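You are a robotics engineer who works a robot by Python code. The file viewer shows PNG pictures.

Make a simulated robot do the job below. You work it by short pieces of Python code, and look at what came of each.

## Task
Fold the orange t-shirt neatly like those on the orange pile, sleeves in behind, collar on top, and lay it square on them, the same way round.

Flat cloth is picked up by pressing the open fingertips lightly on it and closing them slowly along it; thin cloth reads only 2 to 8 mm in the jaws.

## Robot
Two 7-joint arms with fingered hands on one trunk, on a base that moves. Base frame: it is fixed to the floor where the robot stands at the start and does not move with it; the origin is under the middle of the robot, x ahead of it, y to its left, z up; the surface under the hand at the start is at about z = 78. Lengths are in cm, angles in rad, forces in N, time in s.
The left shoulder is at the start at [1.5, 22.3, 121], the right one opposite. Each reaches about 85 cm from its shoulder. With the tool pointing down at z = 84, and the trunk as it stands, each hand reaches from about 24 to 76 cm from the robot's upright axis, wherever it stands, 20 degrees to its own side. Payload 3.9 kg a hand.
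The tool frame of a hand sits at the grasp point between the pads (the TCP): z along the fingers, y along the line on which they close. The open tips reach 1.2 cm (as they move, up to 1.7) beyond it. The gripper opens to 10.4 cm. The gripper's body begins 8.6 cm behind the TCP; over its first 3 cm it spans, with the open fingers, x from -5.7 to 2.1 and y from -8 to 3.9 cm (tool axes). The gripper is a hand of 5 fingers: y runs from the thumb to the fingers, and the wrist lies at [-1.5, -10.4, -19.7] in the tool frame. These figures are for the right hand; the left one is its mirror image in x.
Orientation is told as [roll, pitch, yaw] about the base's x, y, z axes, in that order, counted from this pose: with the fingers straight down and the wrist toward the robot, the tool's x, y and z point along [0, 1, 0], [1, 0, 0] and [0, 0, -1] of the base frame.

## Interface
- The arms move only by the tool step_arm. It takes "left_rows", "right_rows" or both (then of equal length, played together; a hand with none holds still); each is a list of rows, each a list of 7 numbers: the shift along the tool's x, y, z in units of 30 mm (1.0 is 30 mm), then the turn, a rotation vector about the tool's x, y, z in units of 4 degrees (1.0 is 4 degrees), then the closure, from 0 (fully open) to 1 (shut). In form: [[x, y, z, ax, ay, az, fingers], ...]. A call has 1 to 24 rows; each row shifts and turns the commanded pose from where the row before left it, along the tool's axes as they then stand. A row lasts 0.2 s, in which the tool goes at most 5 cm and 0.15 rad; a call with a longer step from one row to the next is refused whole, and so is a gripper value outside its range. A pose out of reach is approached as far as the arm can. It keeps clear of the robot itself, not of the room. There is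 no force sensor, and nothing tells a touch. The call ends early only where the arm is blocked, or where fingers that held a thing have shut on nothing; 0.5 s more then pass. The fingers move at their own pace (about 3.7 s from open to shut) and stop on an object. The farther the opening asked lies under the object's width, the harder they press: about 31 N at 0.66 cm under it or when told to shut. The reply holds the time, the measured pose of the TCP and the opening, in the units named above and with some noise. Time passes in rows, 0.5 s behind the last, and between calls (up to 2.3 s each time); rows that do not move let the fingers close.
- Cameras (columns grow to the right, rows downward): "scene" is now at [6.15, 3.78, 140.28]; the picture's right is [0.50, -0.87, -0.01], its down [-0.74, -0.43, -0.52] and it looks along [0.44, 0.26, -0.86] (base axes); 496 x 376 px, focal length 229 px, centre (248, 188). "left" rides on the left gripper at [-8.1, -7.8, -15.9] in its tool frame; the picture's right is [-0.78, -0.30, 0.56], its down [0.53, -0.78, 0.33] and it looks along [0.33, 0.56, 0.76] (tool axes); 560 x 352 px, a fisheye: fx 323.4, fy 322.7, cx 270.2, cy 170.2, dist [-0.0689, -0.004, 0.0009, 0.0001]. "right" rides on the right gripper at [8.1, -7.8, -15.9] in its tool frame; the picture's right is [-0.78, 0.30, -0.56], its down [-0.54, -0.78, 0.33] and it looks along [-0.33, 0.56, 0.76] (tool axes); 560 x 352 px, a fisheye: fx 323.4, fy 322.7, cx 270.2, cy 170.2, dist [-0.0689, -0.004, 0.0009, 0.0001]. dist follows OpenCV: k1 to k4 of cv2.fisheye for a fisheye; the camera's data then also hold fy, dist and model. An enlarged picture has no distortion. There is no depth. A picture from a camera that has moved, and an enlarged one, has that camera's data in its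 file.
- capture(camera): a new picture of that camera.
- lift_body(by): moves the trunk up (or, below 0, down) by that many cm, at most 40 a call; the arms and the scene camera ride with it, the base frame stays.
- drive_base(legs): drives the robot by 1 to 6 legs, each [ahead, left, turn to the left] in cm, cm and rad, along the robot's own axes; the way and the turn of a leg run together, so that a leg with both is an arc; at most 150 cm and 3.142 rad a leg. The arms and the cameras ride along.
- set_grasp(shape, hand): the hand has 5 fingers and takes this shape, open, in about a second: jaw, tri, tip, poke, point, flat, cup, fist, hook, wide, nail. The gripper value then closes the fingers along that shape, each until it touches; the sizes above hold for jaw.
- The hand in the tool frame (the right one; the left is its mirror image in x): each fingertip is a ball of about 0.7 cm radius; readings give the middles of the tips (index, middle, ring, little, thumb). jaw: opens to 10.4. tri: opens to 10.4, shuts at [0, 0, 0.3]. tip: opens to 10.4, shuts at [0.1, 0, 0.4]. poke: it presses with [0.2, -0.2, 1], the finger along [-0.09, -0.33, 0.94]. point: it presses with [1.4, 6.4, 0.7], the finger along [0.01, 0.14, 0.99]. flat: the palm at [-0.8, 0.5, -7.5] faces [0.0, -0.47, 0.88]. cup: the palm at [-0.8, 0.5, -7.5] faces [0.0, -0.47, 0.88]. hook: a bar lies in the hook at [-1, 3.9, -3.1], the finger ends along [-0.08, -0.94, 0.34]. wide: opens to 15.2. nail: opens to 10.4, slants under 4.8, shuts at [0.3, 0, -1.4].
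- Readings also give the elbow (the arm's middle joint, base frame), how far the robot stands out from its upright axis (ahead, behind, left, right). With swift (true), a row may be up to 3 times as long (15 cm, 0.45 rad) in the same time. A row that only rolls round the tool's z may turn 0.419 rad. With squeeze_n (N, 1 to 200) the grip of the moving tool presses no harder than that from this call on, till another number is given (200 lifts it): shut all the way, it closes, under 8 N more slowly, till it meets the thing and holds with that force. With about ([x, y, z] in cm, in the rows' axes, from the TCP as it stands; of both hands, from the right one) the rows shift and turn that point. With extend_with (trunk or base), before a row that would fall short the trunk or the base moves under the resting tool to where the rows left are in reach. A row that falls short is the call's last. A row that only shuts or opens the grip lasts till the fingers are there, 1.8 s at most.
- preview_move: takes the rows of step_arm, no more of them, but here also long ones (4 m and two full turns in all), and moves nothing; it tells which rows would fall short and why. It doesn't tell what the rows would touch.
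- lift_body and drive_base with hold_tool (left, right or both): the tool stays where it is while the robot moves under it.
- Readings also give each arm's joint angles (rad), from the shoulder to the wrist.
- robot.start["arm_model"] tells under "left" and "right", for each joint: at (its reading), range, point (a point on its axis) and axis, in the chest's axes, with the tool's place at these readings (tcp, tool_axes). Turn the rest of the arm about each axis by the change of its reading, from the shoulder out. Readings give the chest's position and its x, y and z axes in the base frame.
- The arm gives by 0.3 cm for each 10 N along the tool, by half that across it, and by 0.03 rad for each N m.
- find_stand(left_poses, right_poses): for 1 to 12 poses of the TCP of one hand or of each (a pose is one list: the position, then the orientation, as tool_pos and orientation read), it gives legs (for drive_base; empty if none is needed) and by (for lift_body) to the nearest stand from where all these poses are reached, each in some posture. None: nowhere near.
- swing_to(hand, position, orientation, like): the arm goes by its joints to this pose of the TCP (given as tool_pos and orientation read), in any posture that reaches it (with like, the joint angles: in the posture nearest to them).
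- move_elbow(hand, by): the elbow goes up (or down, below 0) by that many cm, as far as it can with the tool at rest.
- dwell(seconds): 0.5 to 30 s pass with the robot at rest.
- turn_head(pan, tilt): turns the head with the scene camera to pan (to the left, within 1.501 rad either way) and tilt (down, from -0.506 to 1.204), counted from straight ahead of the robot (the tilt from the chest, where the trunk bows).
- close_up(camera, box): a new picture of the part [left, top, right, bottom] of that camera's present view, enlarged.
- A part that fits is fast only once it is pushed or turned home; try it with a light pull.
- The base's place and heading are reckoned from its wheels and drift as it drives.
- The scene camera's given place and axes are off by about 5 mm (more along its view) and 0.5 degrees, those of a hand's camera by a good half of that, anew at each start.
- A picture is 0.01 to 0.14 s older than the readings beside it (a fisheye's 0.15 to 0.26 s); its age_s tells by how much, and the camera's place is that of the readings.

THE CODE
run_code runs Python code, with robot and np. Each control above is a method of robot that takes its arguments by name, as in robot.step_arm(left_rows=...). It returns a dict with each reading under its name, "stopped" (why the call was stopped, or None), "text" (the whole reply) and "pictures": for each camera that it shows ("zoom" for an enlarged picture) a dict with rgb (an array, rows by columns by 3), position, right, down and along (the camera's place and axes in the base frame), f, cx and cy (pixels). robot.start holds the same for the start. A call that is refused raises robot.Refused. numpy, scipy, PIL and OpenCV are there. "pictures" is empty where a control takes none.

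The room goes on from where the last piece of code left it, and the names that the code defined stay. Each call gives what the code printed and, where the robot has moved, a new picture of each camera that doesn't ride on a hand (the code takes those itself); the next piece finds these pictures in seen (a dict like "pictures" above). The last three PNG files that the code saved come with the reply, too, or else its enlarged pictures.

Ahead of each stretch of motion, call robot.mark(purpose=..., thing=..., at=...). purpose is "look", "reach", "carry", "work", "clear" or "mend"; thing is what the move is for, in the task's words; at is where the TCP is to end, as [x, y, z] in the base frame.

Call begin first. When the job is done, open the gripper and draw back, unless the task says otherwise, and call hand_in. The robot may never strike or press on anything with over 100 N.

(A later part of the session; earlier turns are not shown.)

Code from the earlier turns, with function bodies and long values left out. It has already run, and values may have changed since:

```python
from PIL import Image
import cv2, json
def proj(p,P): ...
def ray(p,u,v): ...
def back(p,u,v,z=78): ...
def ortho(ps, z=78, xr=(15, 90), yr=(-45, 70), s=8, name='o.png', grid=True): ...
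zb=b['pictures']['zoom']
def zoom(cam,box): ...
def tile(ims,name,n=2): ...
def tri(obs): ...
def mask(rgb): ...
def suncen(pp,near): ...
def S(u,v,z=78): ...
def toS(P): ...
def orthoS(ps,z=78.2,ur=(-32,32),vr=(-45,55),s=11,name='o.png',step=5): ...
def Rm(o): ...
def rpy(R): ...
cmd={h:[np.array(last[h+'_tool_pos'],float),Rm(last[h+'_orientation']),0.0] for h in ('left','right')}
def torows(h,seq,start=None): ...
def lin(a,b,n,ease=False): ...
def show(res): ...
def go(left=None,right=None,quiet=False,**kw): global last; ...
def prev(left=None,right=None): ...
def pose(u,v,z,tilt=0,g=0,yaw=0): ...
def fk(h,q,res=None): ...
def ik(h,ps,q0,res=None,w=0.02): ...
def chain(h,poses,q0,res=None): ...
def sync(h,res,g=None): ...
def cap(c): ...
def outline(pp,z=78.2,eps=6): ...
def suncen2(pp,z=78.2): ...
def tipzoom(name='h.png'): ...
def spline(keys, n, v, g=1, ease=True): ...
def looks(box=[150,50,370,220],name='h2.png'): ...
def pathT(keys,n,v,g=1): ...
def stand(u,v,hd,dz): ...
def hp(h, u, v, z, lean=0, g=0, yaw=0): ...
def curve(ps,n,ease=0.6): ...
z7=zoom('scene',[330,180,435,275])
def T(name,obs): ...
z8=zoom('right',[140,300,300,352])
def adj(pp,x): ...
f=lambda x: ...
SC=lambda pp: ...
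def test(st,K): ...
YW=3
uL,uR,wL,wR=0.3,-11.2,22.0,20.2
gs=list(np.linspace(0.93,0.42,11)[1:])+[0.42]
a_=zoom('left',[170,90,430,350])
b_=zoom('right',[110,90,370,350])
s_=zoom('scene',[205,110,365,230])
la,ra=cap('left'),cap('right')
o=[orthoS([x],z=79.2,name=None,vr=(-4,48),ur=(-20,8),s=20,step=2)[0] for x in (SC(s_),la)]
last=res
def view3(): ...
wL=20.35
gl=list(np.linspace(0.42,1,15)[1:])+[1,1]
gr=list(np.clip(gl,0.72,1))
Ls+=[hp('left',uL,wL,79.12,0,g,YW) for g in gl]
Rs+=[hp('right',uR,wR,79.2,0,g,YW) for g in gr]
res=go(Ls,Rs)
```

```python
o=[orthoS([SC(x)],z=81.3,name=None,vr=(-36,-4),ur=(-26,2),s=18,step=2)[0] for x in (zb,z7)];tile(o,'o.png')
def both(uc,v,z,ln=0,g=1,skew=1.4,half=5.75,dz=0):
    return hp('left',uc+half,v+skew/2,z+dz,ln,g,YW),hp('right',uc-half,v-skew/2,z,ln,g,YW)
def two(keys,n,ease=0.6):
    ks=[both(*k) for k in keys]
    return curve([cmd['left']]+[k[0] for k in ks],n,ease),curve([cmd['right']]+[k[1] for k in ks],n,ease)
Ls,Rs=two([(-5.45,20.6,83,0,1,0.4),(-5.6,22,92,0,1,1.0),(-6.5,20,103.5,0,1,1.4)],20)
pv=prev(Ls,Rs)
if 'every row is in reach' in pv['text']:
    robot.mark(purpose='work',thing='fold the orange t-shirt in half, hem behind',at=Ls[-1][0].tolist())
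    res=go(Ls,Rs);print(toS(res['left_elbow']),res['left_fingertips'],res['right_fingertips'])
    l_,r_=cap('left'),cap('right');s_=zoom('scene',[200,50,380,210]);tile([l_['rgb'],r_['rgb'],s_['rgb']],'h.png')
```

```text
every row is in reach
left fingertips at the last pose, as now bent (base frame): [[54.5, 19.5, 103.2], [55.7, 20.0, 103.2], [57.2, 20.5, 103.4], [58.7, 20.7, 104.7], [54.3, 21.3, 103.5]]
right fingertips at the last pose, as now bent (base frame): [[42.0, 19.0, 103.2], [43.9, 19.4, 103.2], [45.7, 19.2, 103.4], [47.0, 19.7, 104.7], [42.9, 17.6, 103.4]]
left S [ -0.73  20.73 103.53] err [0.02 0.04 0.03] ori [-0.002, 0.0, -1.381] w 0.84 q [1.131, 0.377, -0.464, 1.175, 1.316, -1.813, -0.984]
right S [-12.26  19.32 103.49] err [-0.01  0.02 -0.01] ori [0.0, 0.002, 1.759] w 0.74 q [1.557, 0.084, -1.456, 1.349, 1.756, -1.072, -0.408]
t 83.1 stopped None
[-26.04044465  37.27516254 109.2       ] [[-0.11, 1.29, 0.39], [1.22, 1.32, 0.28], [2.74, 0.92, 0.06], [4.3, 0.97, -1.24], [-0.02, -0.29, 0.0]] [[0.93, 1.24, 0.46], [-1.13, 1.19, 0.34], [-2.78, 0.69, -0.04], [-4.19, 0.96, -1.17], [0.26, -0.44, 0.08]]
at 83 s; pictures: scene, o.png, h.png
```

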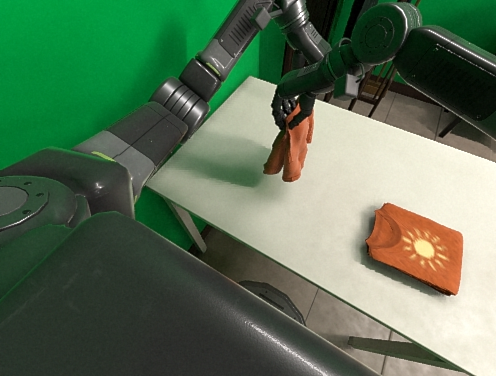

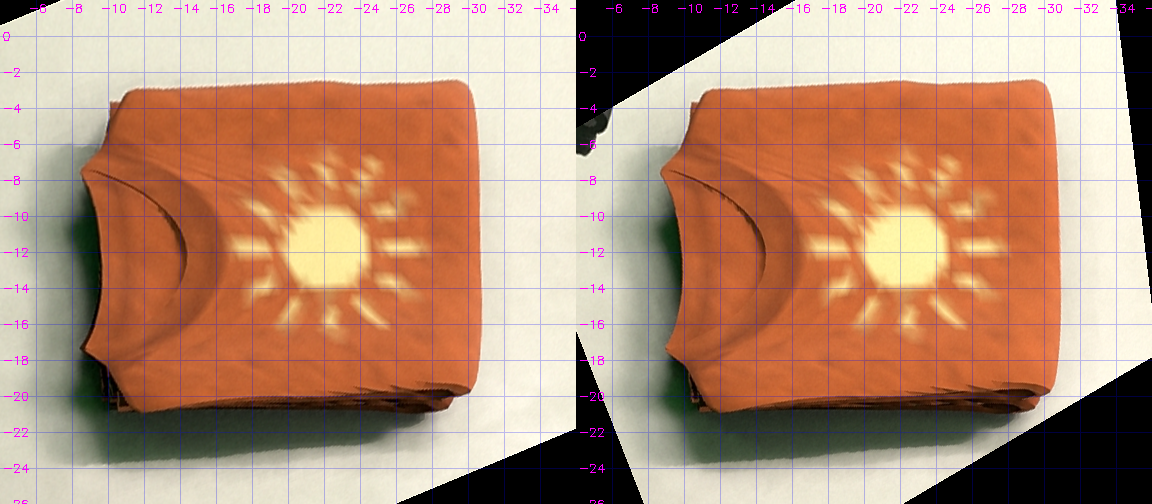

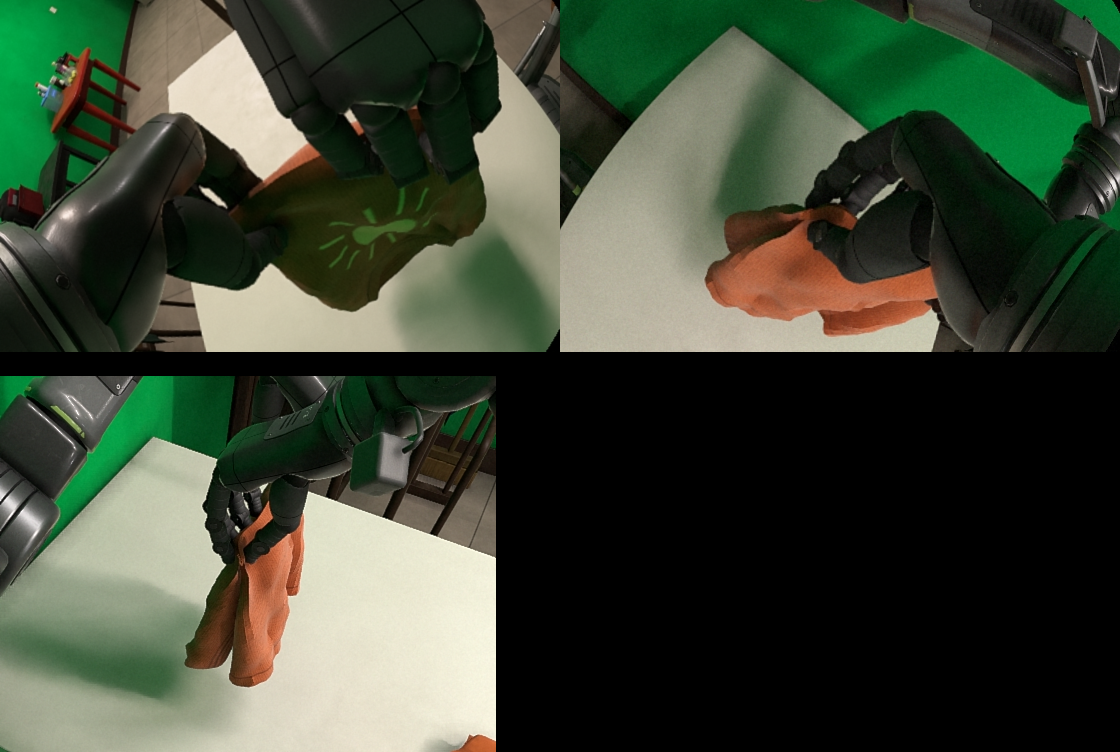

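```python
z1=zoom('scene',[250,100,330,190]);z2=zoom('left',[230,110,510,330]);z3=zoom('right',[120,170,400,352])
tile([z['rgb'] for z in (z1,z2,z3)],'t.png')
show(last)
```

```text
left S [ -0.73  20.73 103.53] err [0.02 0.04 0.03] ori [-0.002, 0.0, -1.381] w 0.84 q [1.131, 0.377, -0.464, 1.175, 1.316, -1.813, -0.984]
right S [-12.26  19.32 103.49] err [-0.01  0.02 -0.01] ori [0.0, 0.002, 1.759] w 0.74 q [1.557, 0.084, -1.456, 1.349, 1.756, -1.072, -0.408]
t 83.1 stopped None
at 84 s; pictures: t.png
```

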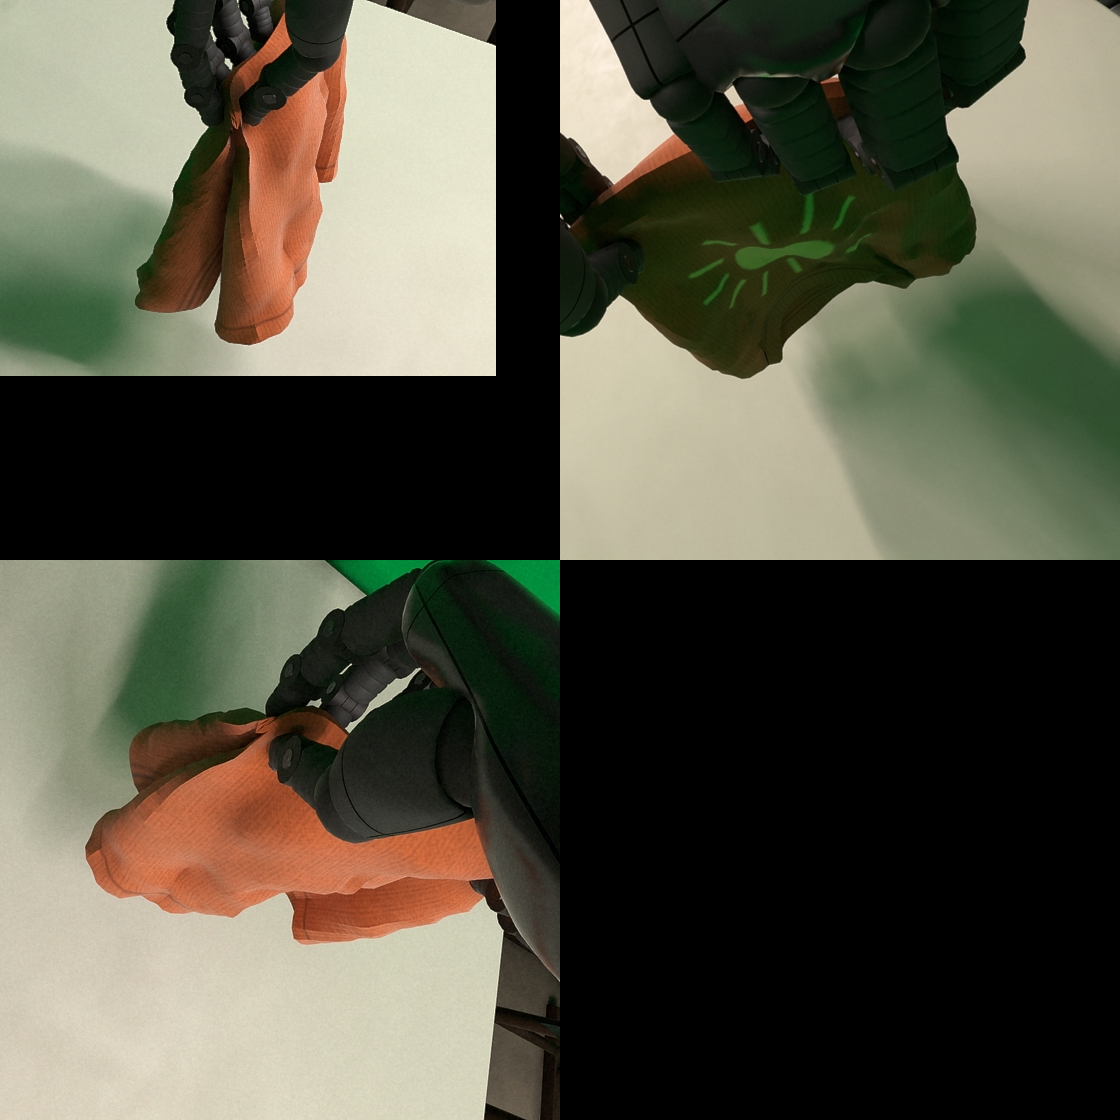

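```python
T('hem far corner',[(SC(z1),334,181),(z3,299,943-560)])
T('hem near corner',[(SC(z1),222,341),(z3,86,850-560)])
T('hem near bottom',[(SC(z1),265,345),(z3,100,890-560)])
T('near shoulder',[(SC(z1),140,305),(z3,133,738-560),(z2,975-560,235)])
T('near shoulder b',[(SC(z1),140,305),(z2,975-560,235)])
for nm,uv in (('collar far',(781-560,361)),('collar near',(912-560,284)),('far shoulder',(745-560,377))):
    print(nm,[toS(back(z2,*uv,z)).round(1).tolist() for z in (84,86)])
```

```text
hem far corner [ 1.2 15.7 86.9] [0.1, 0.1]
hem near corner [-14.1  16.   85.1] [0.86, 0.86]
hem near bottom [-11.7  14.1  83.2] [0.36, 0.36]
near shoulder [-15.   22.7  85.4] [0.37, 0.52, 0.21]
near shoulder b [-14.8  22.9  85.7] [0.06, 0.06]
collar far [[-0.0, 25.9, 84.0], [-0.5, 26.0, 86.0]]
collar near [[-10.4, 24.1, 84.0], [-10.3, 24.3, 86.0]]
far shoulder [[3.1, 26.1, 84.0], [2.4, 26.2, 86.0]]
at 84 s; pictures: none, as the robot has not moved
```

```python
robot.mark(purpose='look',thing='orange pile',at=cmd['right'][0].tolist())
res=robot.turn_head(pan=-0.05,tilt=1.012);last=res
sp=cap('scene');Image.fromarray(cv2.resize(sp['rgb'],None,fx=2,fy=2,interpolation=cv2.INTER_CUBIC)).save('c.png')
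print(res['stands out'],res['left_width'],res['right_width'])
```

```text
[62.0, 35.0, 41.0, 29.0] 0.84 0.74
at 85 s; pictures: scene, c.png
```

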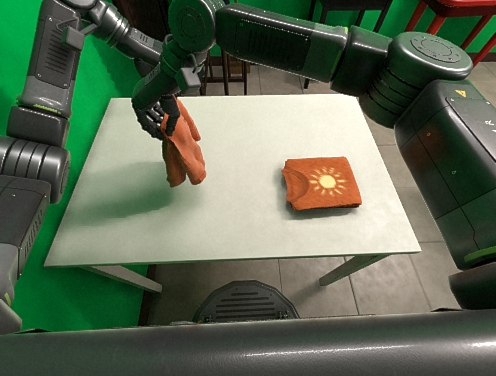

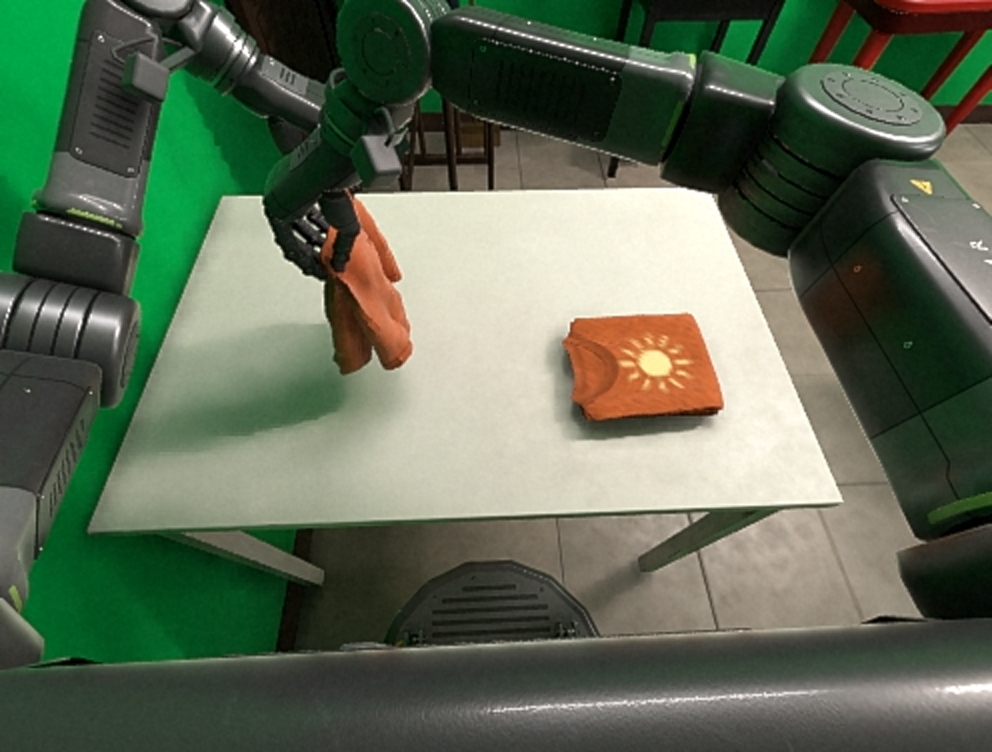

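```python
robot.mark(purpose='carry',thing='orange t-shirt to the orange pile',at=S(-17.3,-28,84).tolist())
res=robot.drive_base(legs=[[1.9,-11.6,-0.262]]);last=res
for h in cmd: sync(h,res)
show(res);print(toS([*res['robot x, y, heading'][:2],0]),res['robot x, y, heading'])
l_,r_=cap('left'),cap('right');s_=zoom('scene',[150,90,340,240]);tile([l_['rgb'],r_['rgb'],s_['rgb'],orthoS([SC(s_)],z=81.3,name=None,vr=(-36,-4),ur=(-24,-2),s=17,step=2)[0]],'h.png')
```

```text
left S [  2.32  -5.96 103.49] err [0. 0. 0.] ori [-0.002, -0.002, -1.641] w 0.84 q [1.131, 0.377, -0.464, 1.176, 1.318, -1.813, -0.984]
right S [ -9.19  -4.34 103.44] err [0. 0. 0.] ori [0.0, 0.002, 1.499] w 0.37 q [1.557, 0.082, -1.456, 1.349, 1.756, -1.072, -0.408]
t 87.2 stopped None
[-55.41767019  -8.26936094   0.        ] [3.99, -15.17, -0.118]
at 87 s; pictures: scene, h.png
```

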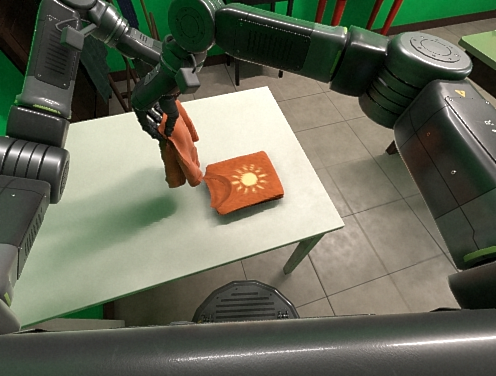

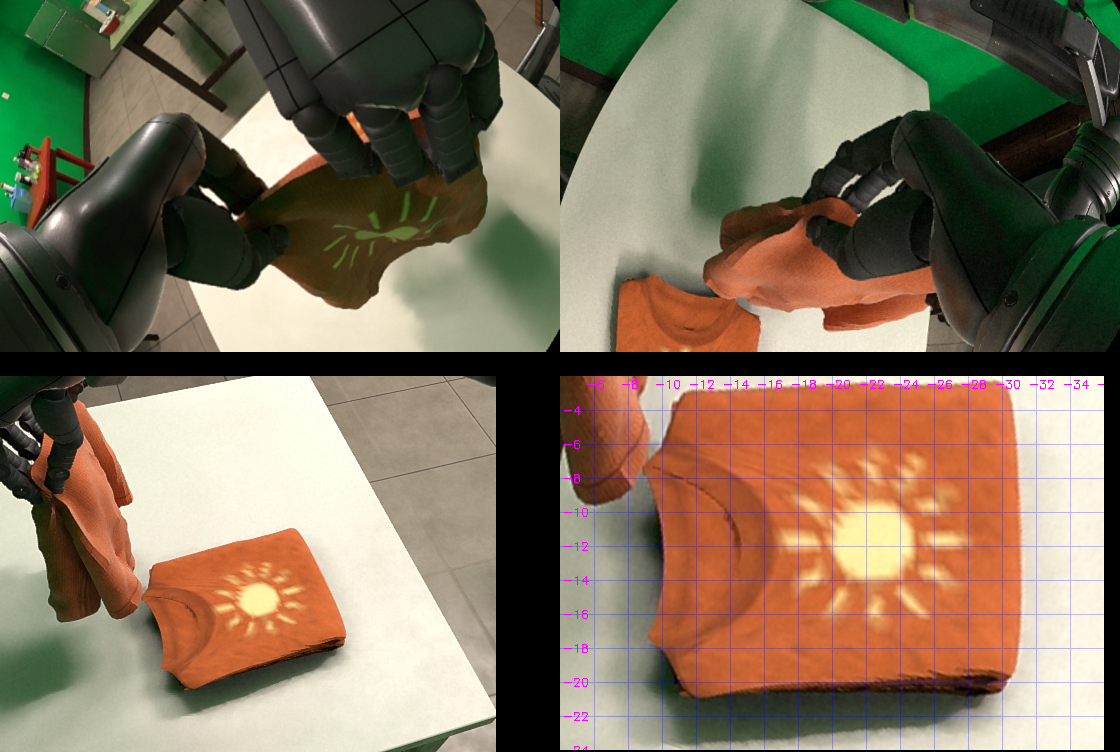

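```python
print(last['left_fingertips'],last['right_fingertips'])
YW=2
def uc(v): return -11.45-0.033*(v+28)
def K(v,z,ln,g=1): return (uc(v),v,z,ln,g,1.2)
for ln in (25,30,35,40):
    ks=[both(*k) for k in [K(-6,102,12),K(-9,98.3,18),K(-20,94,ln),K(-27.8,83.8,ln)]]
    print(ln);pv=robot.preview_move(left_rows=torows('left',[k[0] for k in ks]),right_rows=torows('right',[k[1] for k in ks]));print(pv['text'].split('left fingertips')[0])
```

```text
[[-0.11, 1.43, 0.37], [1.22, 1.32, 0.28], [2.74, 0.9, 0.0], [4.3, 0.97, -1.24], [-0.02, -0.29, 0.0]] [[1.06, 1.28, 0.42], [-1.08, 1.09, 0.43], [-2.78, 0.63, 0.11], [-4.27, 0.72, -1.19], [0.23, -0.24, 0.12]]
25
every row is in reach

30
every row is in reach

35
every row is in reach

40
left hand would fall short: row 4 (row 4: joint 2 at its end (1 is at the shoulder); short by 2.5 cm and 0.0 rad; the last pose is in reach with the trunk moved by -5.0 cm; with extend_with the robot looks for a place from which the rows are in reach)
at 90 s; pictures: scene
```

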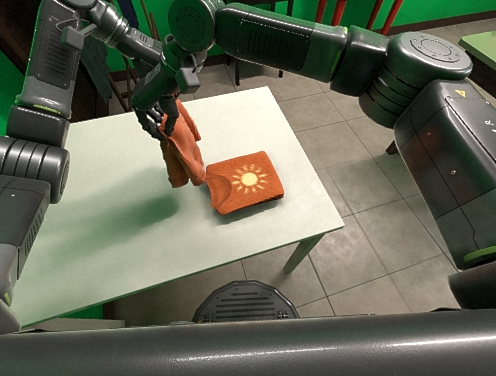

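```python
Ls,Rs=two([K(-6,100.5,16)],14,1.0)
pv=prev(Ls,Rs)
if 'every row is in reach' in pv['text']:
    res=go(Ls,Rs);print(res['left_fingertips'],res['right_fingertips'])
    z1=zoom('scene',[160,120,300,230]);z2=zoom('left',[230,110,510,330]);z3=zoom('right',[60,130,400,352])
    tile([z['rgb'] for z in (z1,z2,z3)],'t.png')
```

```text
every row is in reach
left fingertips at the last pose, as now bent (base frame): [[52.3, -7.2, 99.7], [53.5, -6.8, 99.8], [55.1, -6.2, 100.2], [56.6, -6.3, 101.4], [52.1, -5.5, 100.6]]
right fingertips at the last pose, as now bent (base frame): [[39.7, -7.4, 100.5], [41.8, -7.2, 100.5], [43.6, -7.5, 100.6], [45.1, -7.4, 101.9], [40.6, -8.7, 100.4]]
left S [ -6.46  -5.45 100.5 ] err [-0.03 -0.06  0.  ] ori [0.0, 0.279, -1.4] w 0.84 q [1.072, 0.552, -0.757, 1.682, 1.29, -1.756, -0.396]
right S [-18.01  -6.68 100.5 ] err [-0.07 -0.09  0.  ] ori [0.004, -0.278, 1.738] w 0.34 q [1.302, 0.354, -1.347, 1.714, 1.857, -0.953, -0.686]
t 93.9 stopped None
[[-0.09, 1.39, 0.35], [1.22, 1.24, 0.33], [2.74, 0.9, 0.0], [4.3, 0.97, -1.24], [-0.02, -0.45, 0.09]] [[1.12, 1.35, 0.6], [-1.08, 1.09, 0.43], [-2.82, 0.42, 0.12], [-4.29, 0.62, -1.18], [0.23, -0.24, 0.12]]
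at 94 s; pictures: scene, t.png
```

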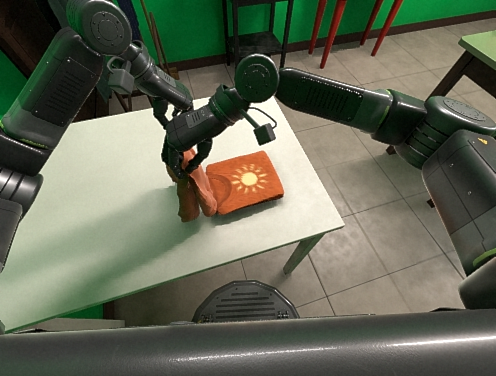

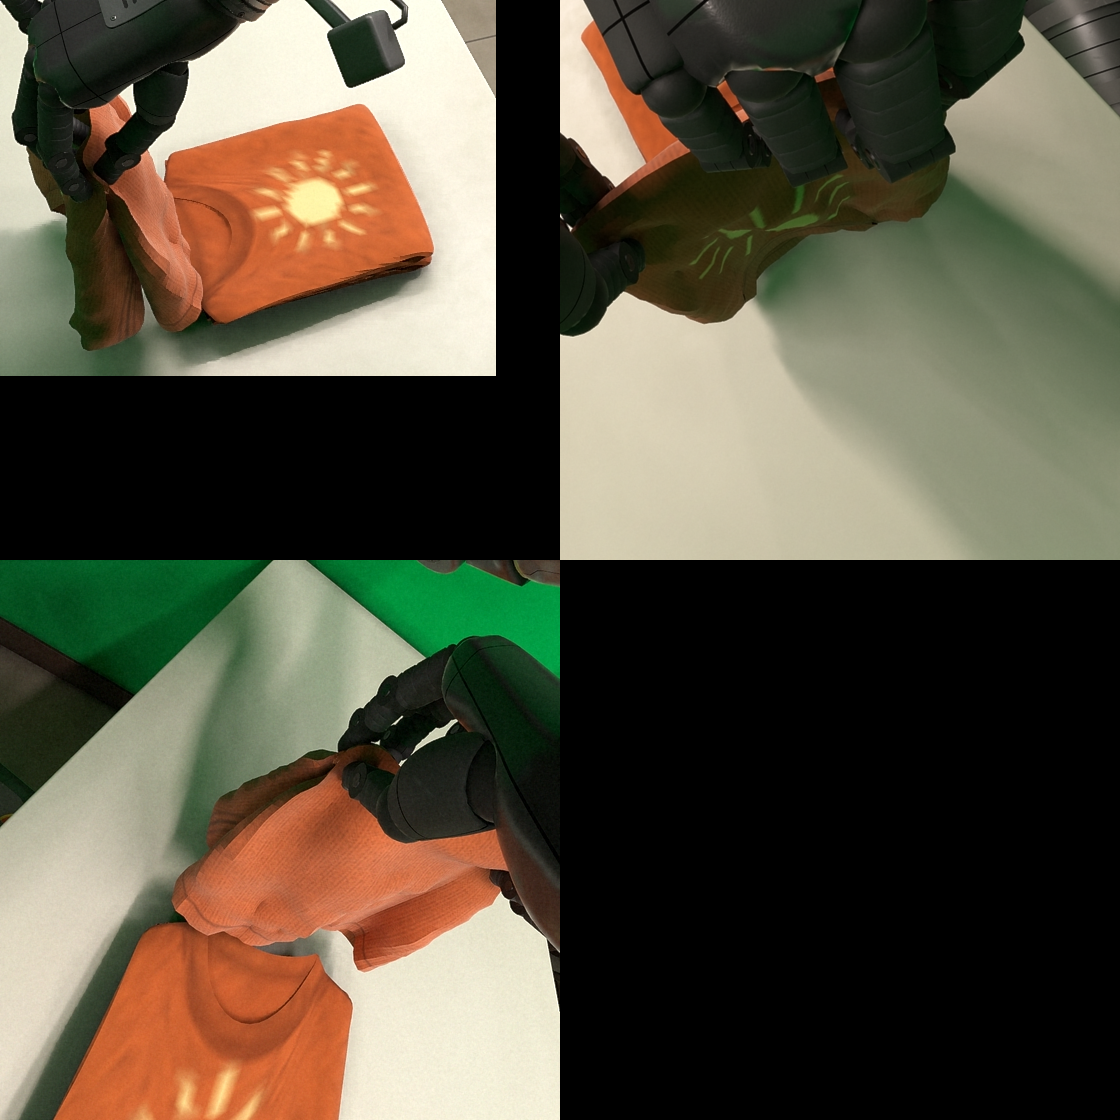

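```python
T('pile collar far',[(z3,316,954-560),(z8,406,274)])
T('pile neck low',[(z3,250,1023-560),(SC(z1),233,228)])
T('pile near-left',[(z3,147,927-560),(SC(z1),219,322)])
T('pile far-left',[(z3,351,1000-560),(SC(z1),173,155)])
T('hem near',[(z3,180,905-560),(SC(z1),182,329)])
r_=cap('right')
o=[orthoS([x],z=81.3,name=None,vr=(-34,-2),ur=(-26,2),s=18,step=2)[0] for x in (r_,SC(z1))];tile(o,'o.png')
```

```text
pile collar far [-7.6 -8.7 80.8] [0.0, 0.0]
pile neck low [-12.4 -14.7  81.8] [0.4, 0.4]
pile near-left [-21.5 -11.7  82.8] [0.04, 0.04]
pile far-left [ -5.5 -11.6  84.2] [0.06, 0.06]
hem near [-19.5  -8.7  79.1] [0.11, 0.11]
at 95 s; pictures: o.png
```

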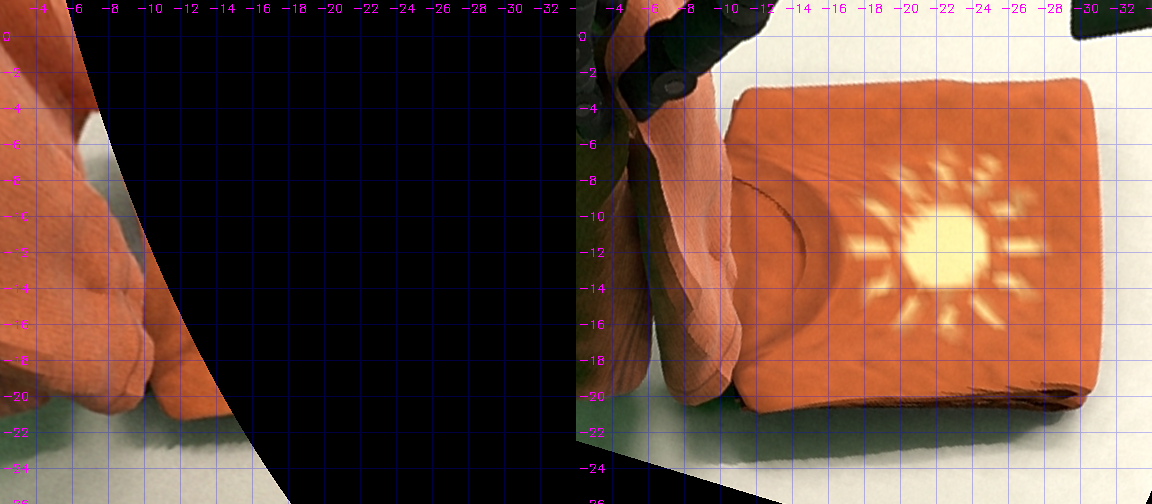

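```python
Ls,Rs=two([K(-8.7,98.3,19),K(-14.5,96.5,24),K(-20.5,92.8,28)],15,0.5)
pv=prev(Ls,Rs)
if 'every row is in reach' in pv['text']:
    res=go(Ls,Rs);print(res['left_fingertips'],res['right_fingertips'])
    z1=zoom('scene',[170,120,310,230]);z2=zoom('left',[230,110,510,350]);z3=zoom('right',[60,130,400,352])
    tile([z['rgb'] for z in (z1,z2,z3)],'t.png')
```

```text
every row is in reach
left fingertips at the last pose, as now bent (base frame): [[54.7, -21.2, 91.8], [56.0, -20.8, 91.9], [57.5, -20.4, 92.4], [59.1, -20.7, 93.4], [54.6, -19.7, 92.9]]
right fingertips at the last pose, as now bent (base frame): [[42.0, -21.6, 93.0], [44.3, -21.5, 93.0], [46.0, -21.9, 93.0], [47.6, -22.1, 94.2], [43.1, -23.0, 92.6]]
left S [ -5.9  -19.98  92.74] err [ 0.06 -0.07 -0.06] ori [0.004, 0.489, -1.4] w 0.81 q [1.204, 0.106, -1.089, 1.168, 1.091, -1.639, -0.367]
right S [-17.43 -21.13  92.86] err [ 0.02 -0.02  0.06] ori [-0.002, -0.487, 1.74] w 0.31 q [0.981, 0.651, -1.162, 1.564, 2.169, -1.103, -1.326]
t 99.0 stopped None
[[-0.09, 1.39, 0.35], [1.22, 1.24, 0.33], [2.74, 0.9, 0.0], [4.3, 0.97, -1.24], [-0.02, -0.45, 0.09]] [[1.12, 1.35, 0.6], [-1.08, 1.09, 0.43], [-2.82, 0.42, 0.12], [-4.29, 0.62, -1.18], [0.23, -0.11, 0.06]]
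at 99 s; pictures: scene, t.png
```

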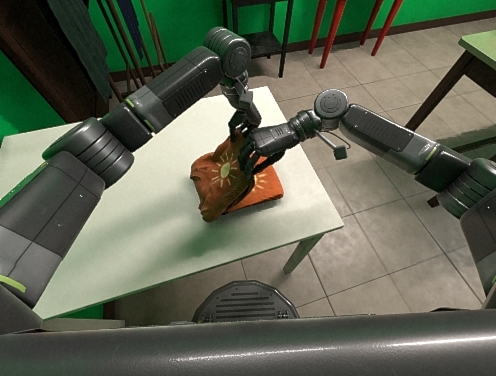

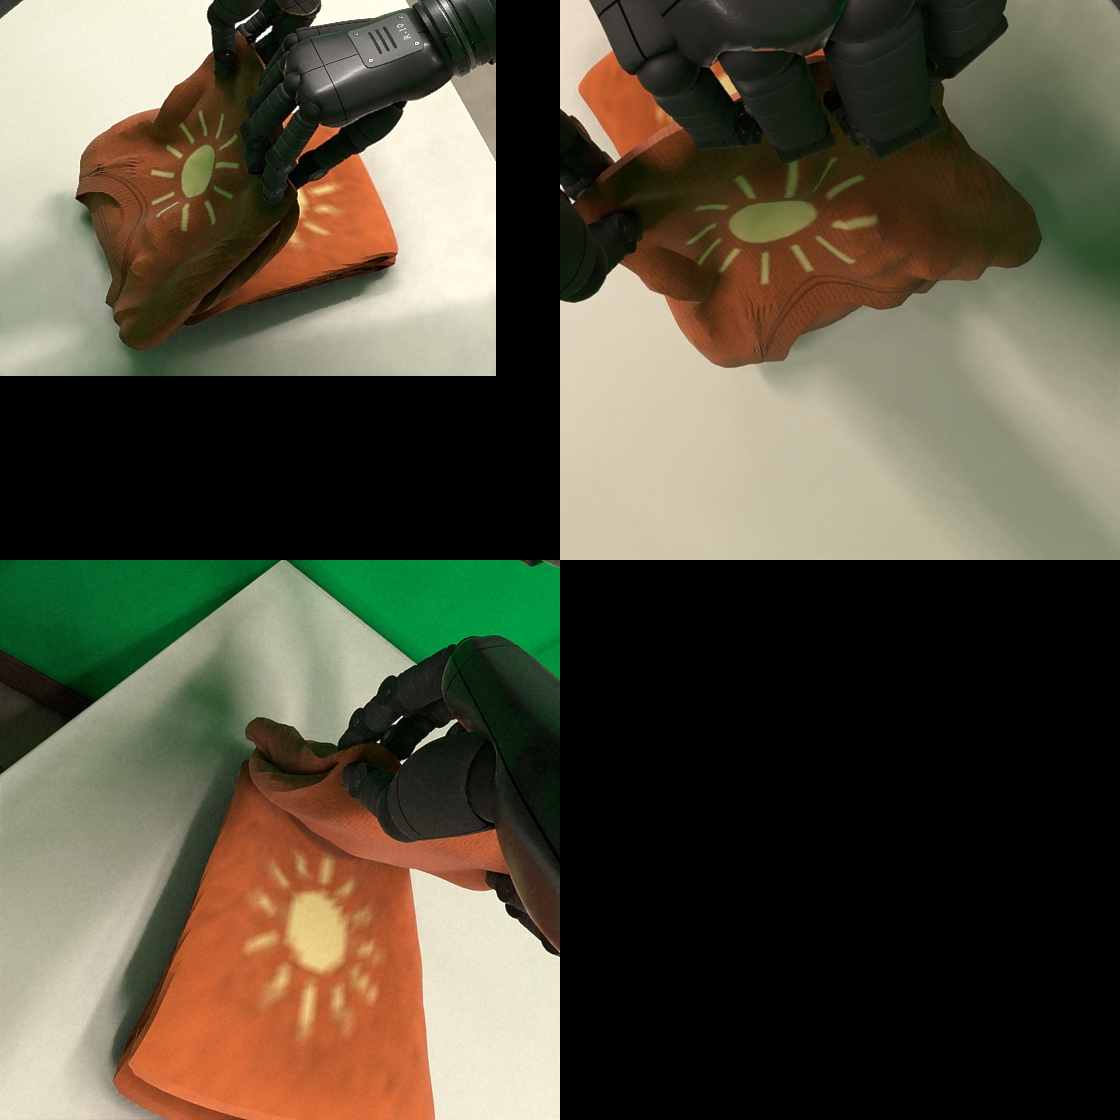

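```python
r_=cap('right')
o=[orthoS([x],z=81.5,name=None,vr=(-34,0),ur=(-26,2),s=17,step=2)[0] for x in (r_,SC(z1))];tile(o,'o.png')
T('pile near right',[(z3,130,1066-560),(SC(z1),397,256)])
T('pile sun',[(z3,315,932-560),(SC(z7),280,187),(SC(zb),269,184)])
Ls,Rs=two([K(-24.8,88.9,30),K(-27.4,84.6,31)],10,0.6)
pv=prev(Ls,Rs)
if 'every row is in reach' in pv['text']:
    res=go(Ls,Rs);print(res['left_fingertips'],res['right_fingertips'])
    z1=zoom('scene',[185,130,305,230]);z2=zoom('left',[230,110,540,352]);z3=zoom('right',[120,110,400,352])
    tile([z1['rgb'],z2['rgb'],z3['rgb'],orthoS([SC(z1)],z=83,name=None,vr=(-34,-2),ur=(-26,2),s=17,step=2)[0]],'t.png')
```

```text
pile near right [-20.  -30.5  81.4] [0.07, 0.07]
pile sun [-12.  -22.2  81.3] [0.23, 0.11, 0.15]
every row is in reach
left fingertips at the last pose, as now bent (base frame): [[55.9, -27.9, 83.5], [57.2, -27.6, 83.7], [58.7, -27.2, 84.1], [60.3, -27.6, 85.1], [55.8, -26.5, 84.7]]
right fingertips at the last pose, as now bent (base frame): [[43.2, -28.5, 84.9], [45.4, -28.3, 84.9], [47.2, -28.7, 84.8], [48.8, -29.0, 86.0], [44.3, -29.8, 84.6]]
left S [ -5.63 -26.89  84.52] err [ 0.1  -0.08 -0.08] ori [0.0, 0.538, -1.405] w 0.81 q [1.278, -0.202, -1.415, 0.578, 1.278, -1.337, -0.515]
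right S [-17.18 -27.99  84.66] err [0.04 0.01 0.06] ori [0.005, -0.538, 1.737] w 0.31 q [0.848, 0.639, -1.108, 1.251, 2.251, -1.276, -1.667]
t 104.2 stopped None
[[-0.09, 1.39, 0.35], [1.22, 1.24, 0.33], [2.7, 0.75, 0.02], [4.3, 0.97, -1.24], [-0.02, -0.45, 0.09]] [[1.12, 1.35, 0.6], [-1.08, 1.09, 0.43], [-2.82, 0.42, 0.12], [-4.29, 0.62, -1.18], [0.23, -0.11, 0.06]]
at 104 s; pictures: scene, o.png, t.png
```

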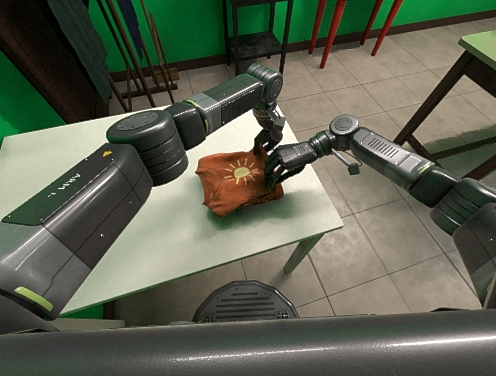

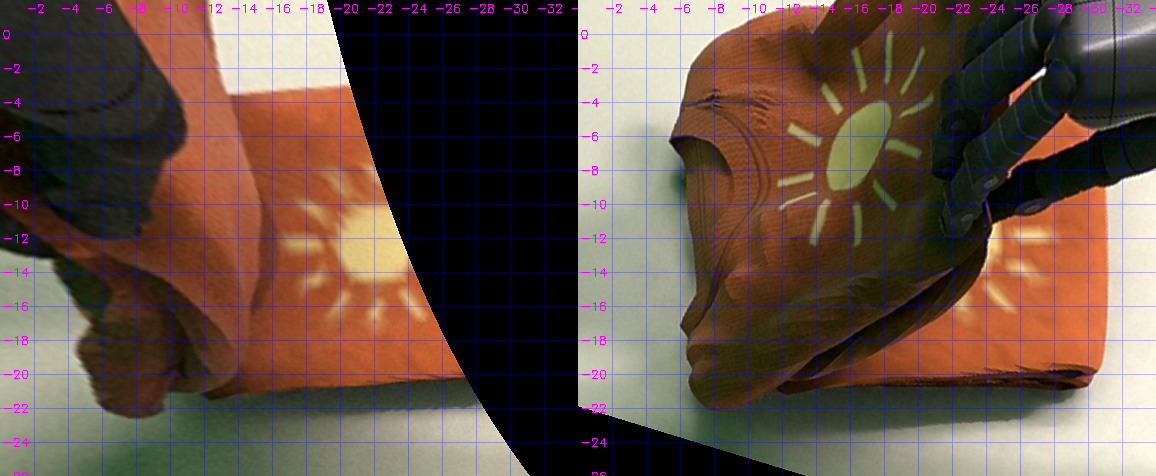

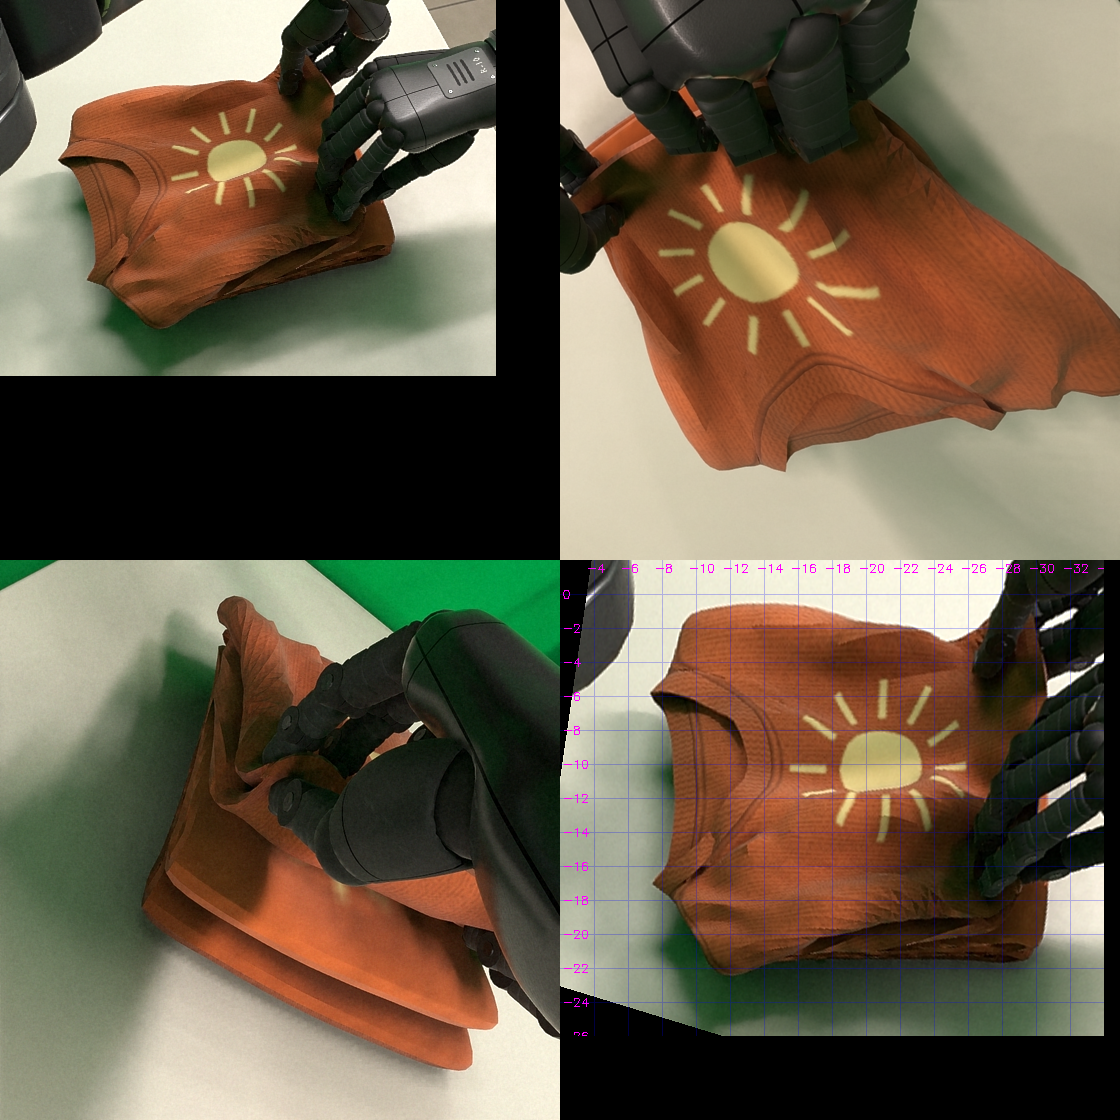

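```python
s1=SC(z1)
T('collar far',[(s1,59,160),(z2,786-560,471)])
T('collar near',[(s1,88,279),(z2,996-560,429)])
T('sun',[(s1,236,160),(z2,754-560,262)])
T('far shoulder',[(s1,76,110),(z2,720-560,469)])
T('near shoulder',[(s1,158,328),(z3,226,598-560)])
T('neck low',[(s1,140,182),(z2,850-560,388)])
l_=cap('left')
o=[orthoS([x],z=84.5,name=None,vr=(-34,-2),ur=(-26,2),s=17,step=2)[0] for x in (l_,s1)];tile(o,'o.png')
```

```text
collar far [-5.9 -7.4 82.9] [0.04, 0.04]
collar near [-16.7  -7.5  82.6] [0.03, 0.03]
sun [-11.2 -20.6  84.7] [0.01, 0.01]
far shoulder [-2.7 -9.7 84.4] [0.16, 0.16]
near shoulder [-22.8 -11.5  84. ] [0.02, 0.02]
neck low [-11.7 -13.2  85.2] [0.33, 0.33]
at 104 s; pictures: o.png
```

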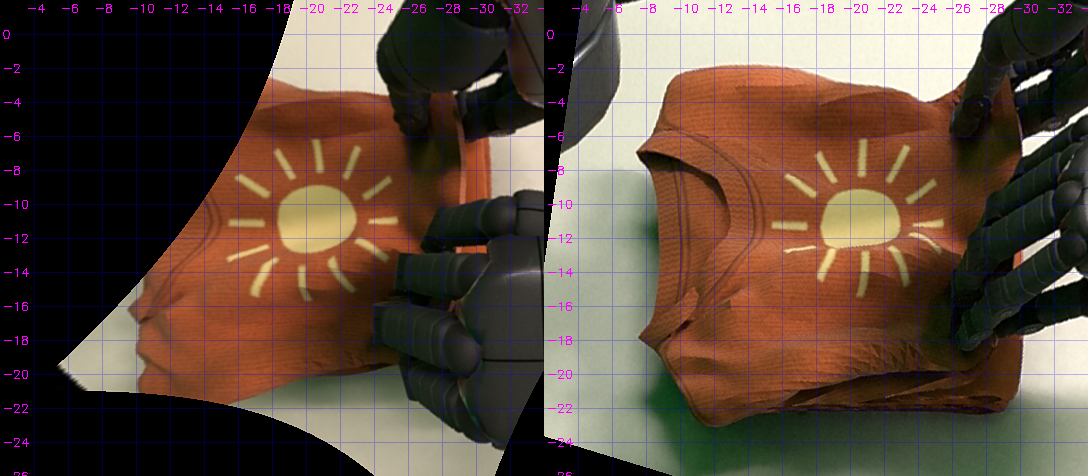

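```python
def KK(v,zl,zr,ln,g,u=-11.55): return hp('left',u+5.75,v+0.6,zl,ln,g,YW),hp('right',u-5.75,v-0.6,zr,ln,g,YW)
A=KK(-28.5,83.5,83.1,31,1);B=KK(-29.5,84.0,83.6,27,0.55)
Ls=lin(cmd['left'],A[0],5,True)+lin(A[0],B[0],10);Rs=lin(cmd['right'],A[1],5,True)+lin(A[1],B[1],10)
pv=prev(Ls,Rs)
if 'every row is in reach' in pv['text']:
    res=go(Ls,Rs);print(res['left_fingertips'],res['right_fingertips'])
    z1=zoom('scene',[185,130,305,230]);z2=zoom('left',[230,110,540,352]);z3=zoom('right',[120,110,400,352])
    tile([z1['rgb'],z2['rgb'],z3['rgb'],orthoS([SC(z1)],z=83.5,name=None,vr=(-36,-4),ur=(-26,2),s=17,step=2)[0]],'t.png')
```

```text
every row is in reach
left fingertips at the last pose, as now bent (base frame): [[56.1, -30.1, 83.0], [57.4, -29.7, 83.1], [58.9, -29.2, 83.6], [60.5, -29.6, 84.6], [56.0, -28.6, 84.0]]
right fingertips at the last pose, as now bent (base frame): [[43.5, -30.5, 83.8], [45.7, -30.4, 83.8], [47.5, -30.7, 83.8], [49.0, -31.0, 85.0], [44.5, -31.8, 83.6]]
left S [ -5.62 -28.94  83.95] err [ 0.19 -0.01 -0.05] ori [0.0, 0.475, -1.398] w 4.56 q [1.269, -0.244, -1.384, 0.508, 1.279, -1.276, -0.546]
right S [-17.16 -30.07  83.62] err [0.13 0.05 0.02] ori [-0.003, -0.475, 1.74] w 4.56 q [0.876, 0.667, -1.145, 1.241, 2.229, -1.276, -1.681]
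t 108.0 stopped None
[[-0.59, 3.03, 0.41], [1.08, 2.94, 0.46], [2.74, 3.06, 0.08], [4.32, 3.28, -1.21], [0.09, -3.13, 0.29]] [[0.66, 2.99, 0.44], [-1.11, 3.0, 0.42], [-2.67, 2.99, 0.09], [-4.43, 3.19, -1.17], [-0.08, -3.13, 0.3]]
at 108 s; pictures: scene, t.png
```

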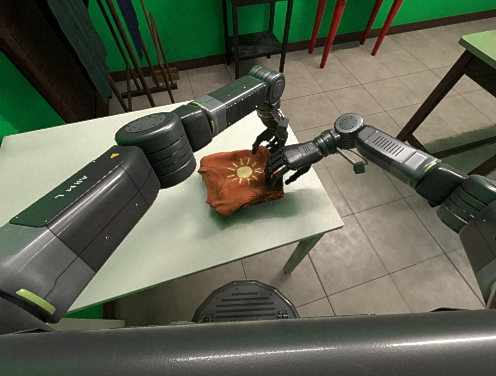

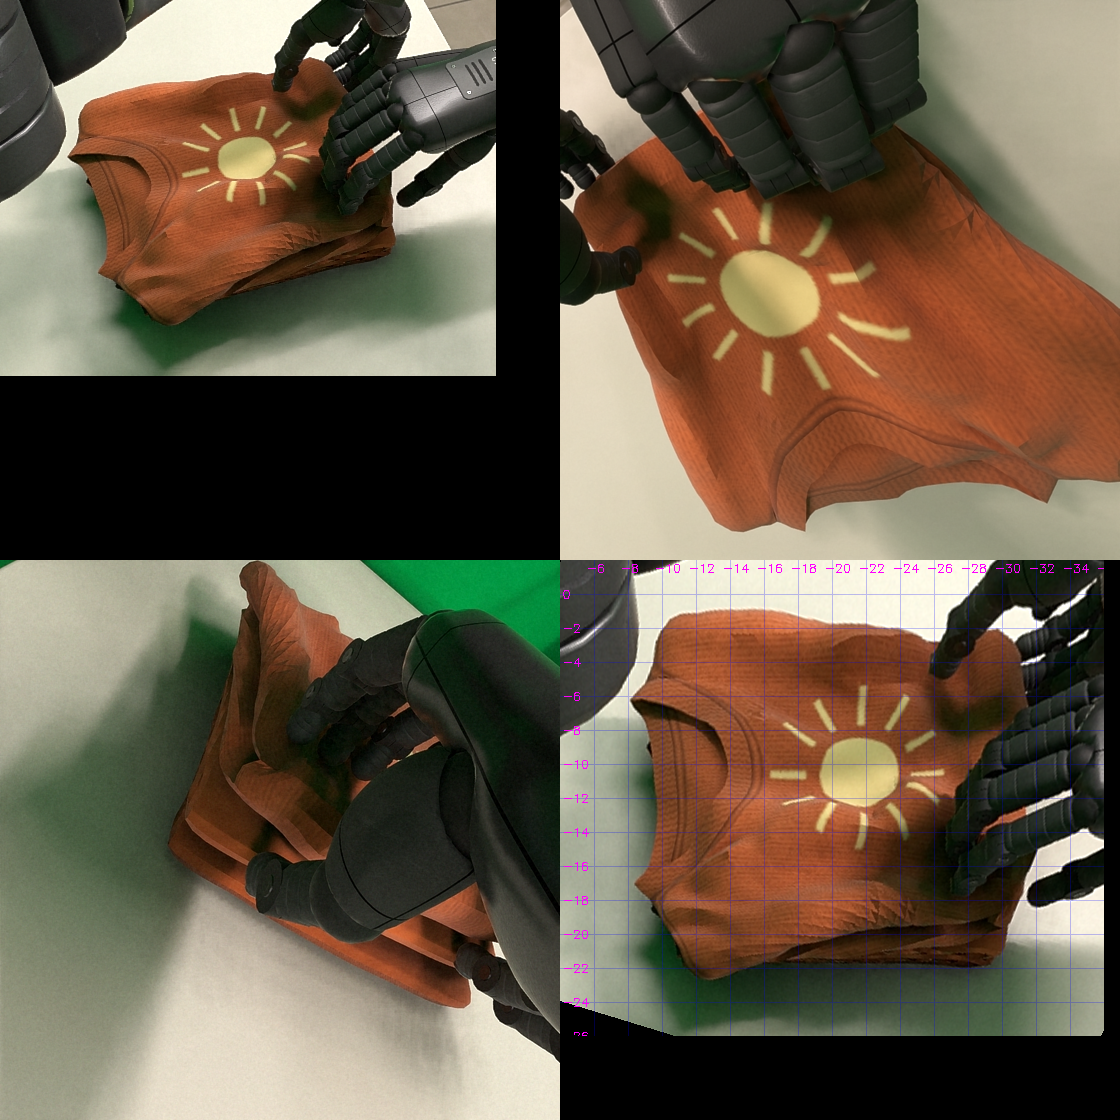

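```python
Ls=curve([cmd['left'],hp('left',-5.7,-29.9,87,22,0.45,YW),hp('left',-4.5,-28.5,91.5,12,0.3,YW),hp('left',-2,-24,97,0,0.2,YW)],13)
Rs=curve([cmd['right'],hp('right',-17.3,-31.5,86.6,24,0.45,YW),hp('right',-17.5,-34,91,18,0.3,YW),hp('right',-18,-38,96,10,0.2,YW)],13)
pv=prev(Ls,Rs)
if 'every row is in reach' in pv['text']:
    robot.mark(purpose='clear',thing='orange t-shirt on the orange pile',at=Ls[-1][0].tolist())
    res=go(Ls,Rs)
    l_,r_=cap('left'),cap('right');z1=zoom('scene',[190,135,300,225])
    tile([l_['rgb'],r_['rgb']],'h.png')
    Image.fromarray(cv2.resize(z1['rgb'],None,fx=2,fy=2,interpolation=cv2.INTER_CUBIC)).save('c.png')
    o=[orthoS([x],z=83.5,name=None,vr=(-36,-4),ur=(-26,2),s=17,step=2)[0] for x in (l_,r_,SC(z1))];tile(o,'o.png')
```

```text
every row is in reach
left fingertips at the last pose, as now bent (base frame): [[59.0, -26.7, 96.6], [60.7, -26.5, 96.6], [62.4, -26.3, 96.9], [63.9, -26.2, 98.2], [58.7, -20.6, 96.7]]
right fingertips at the last pose, as now bent (base frame): [[44.1, -36.8, 96.2], [45.7, -36.5, 96.2], [47.3, -36.3, 96.5], [48.9, -36.0, 97.8], [45.8, -42.6, 95.2]]
left S [ -1.95 -24.14  97.  ] err [ 0.07 -0.13  0.  ] ori [0.004, 0.007, -1.401] w 8.28 q [1.353, 0.298, -1.293, 1.201, 1.564, -1.094, -0.482]
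right S [-17.87 -38.07  96.  ] err [ 0.14 -0.05  0.  ] ori [-0.002, -0.178, 1.74] w 8.15 q [1.162, 0.876, -1.161, 1.496, 2.096, -1.41, -1.349]
t 111.3 stopped None
at 111 s; pictures: scene, h.png, c.png, o.png
```

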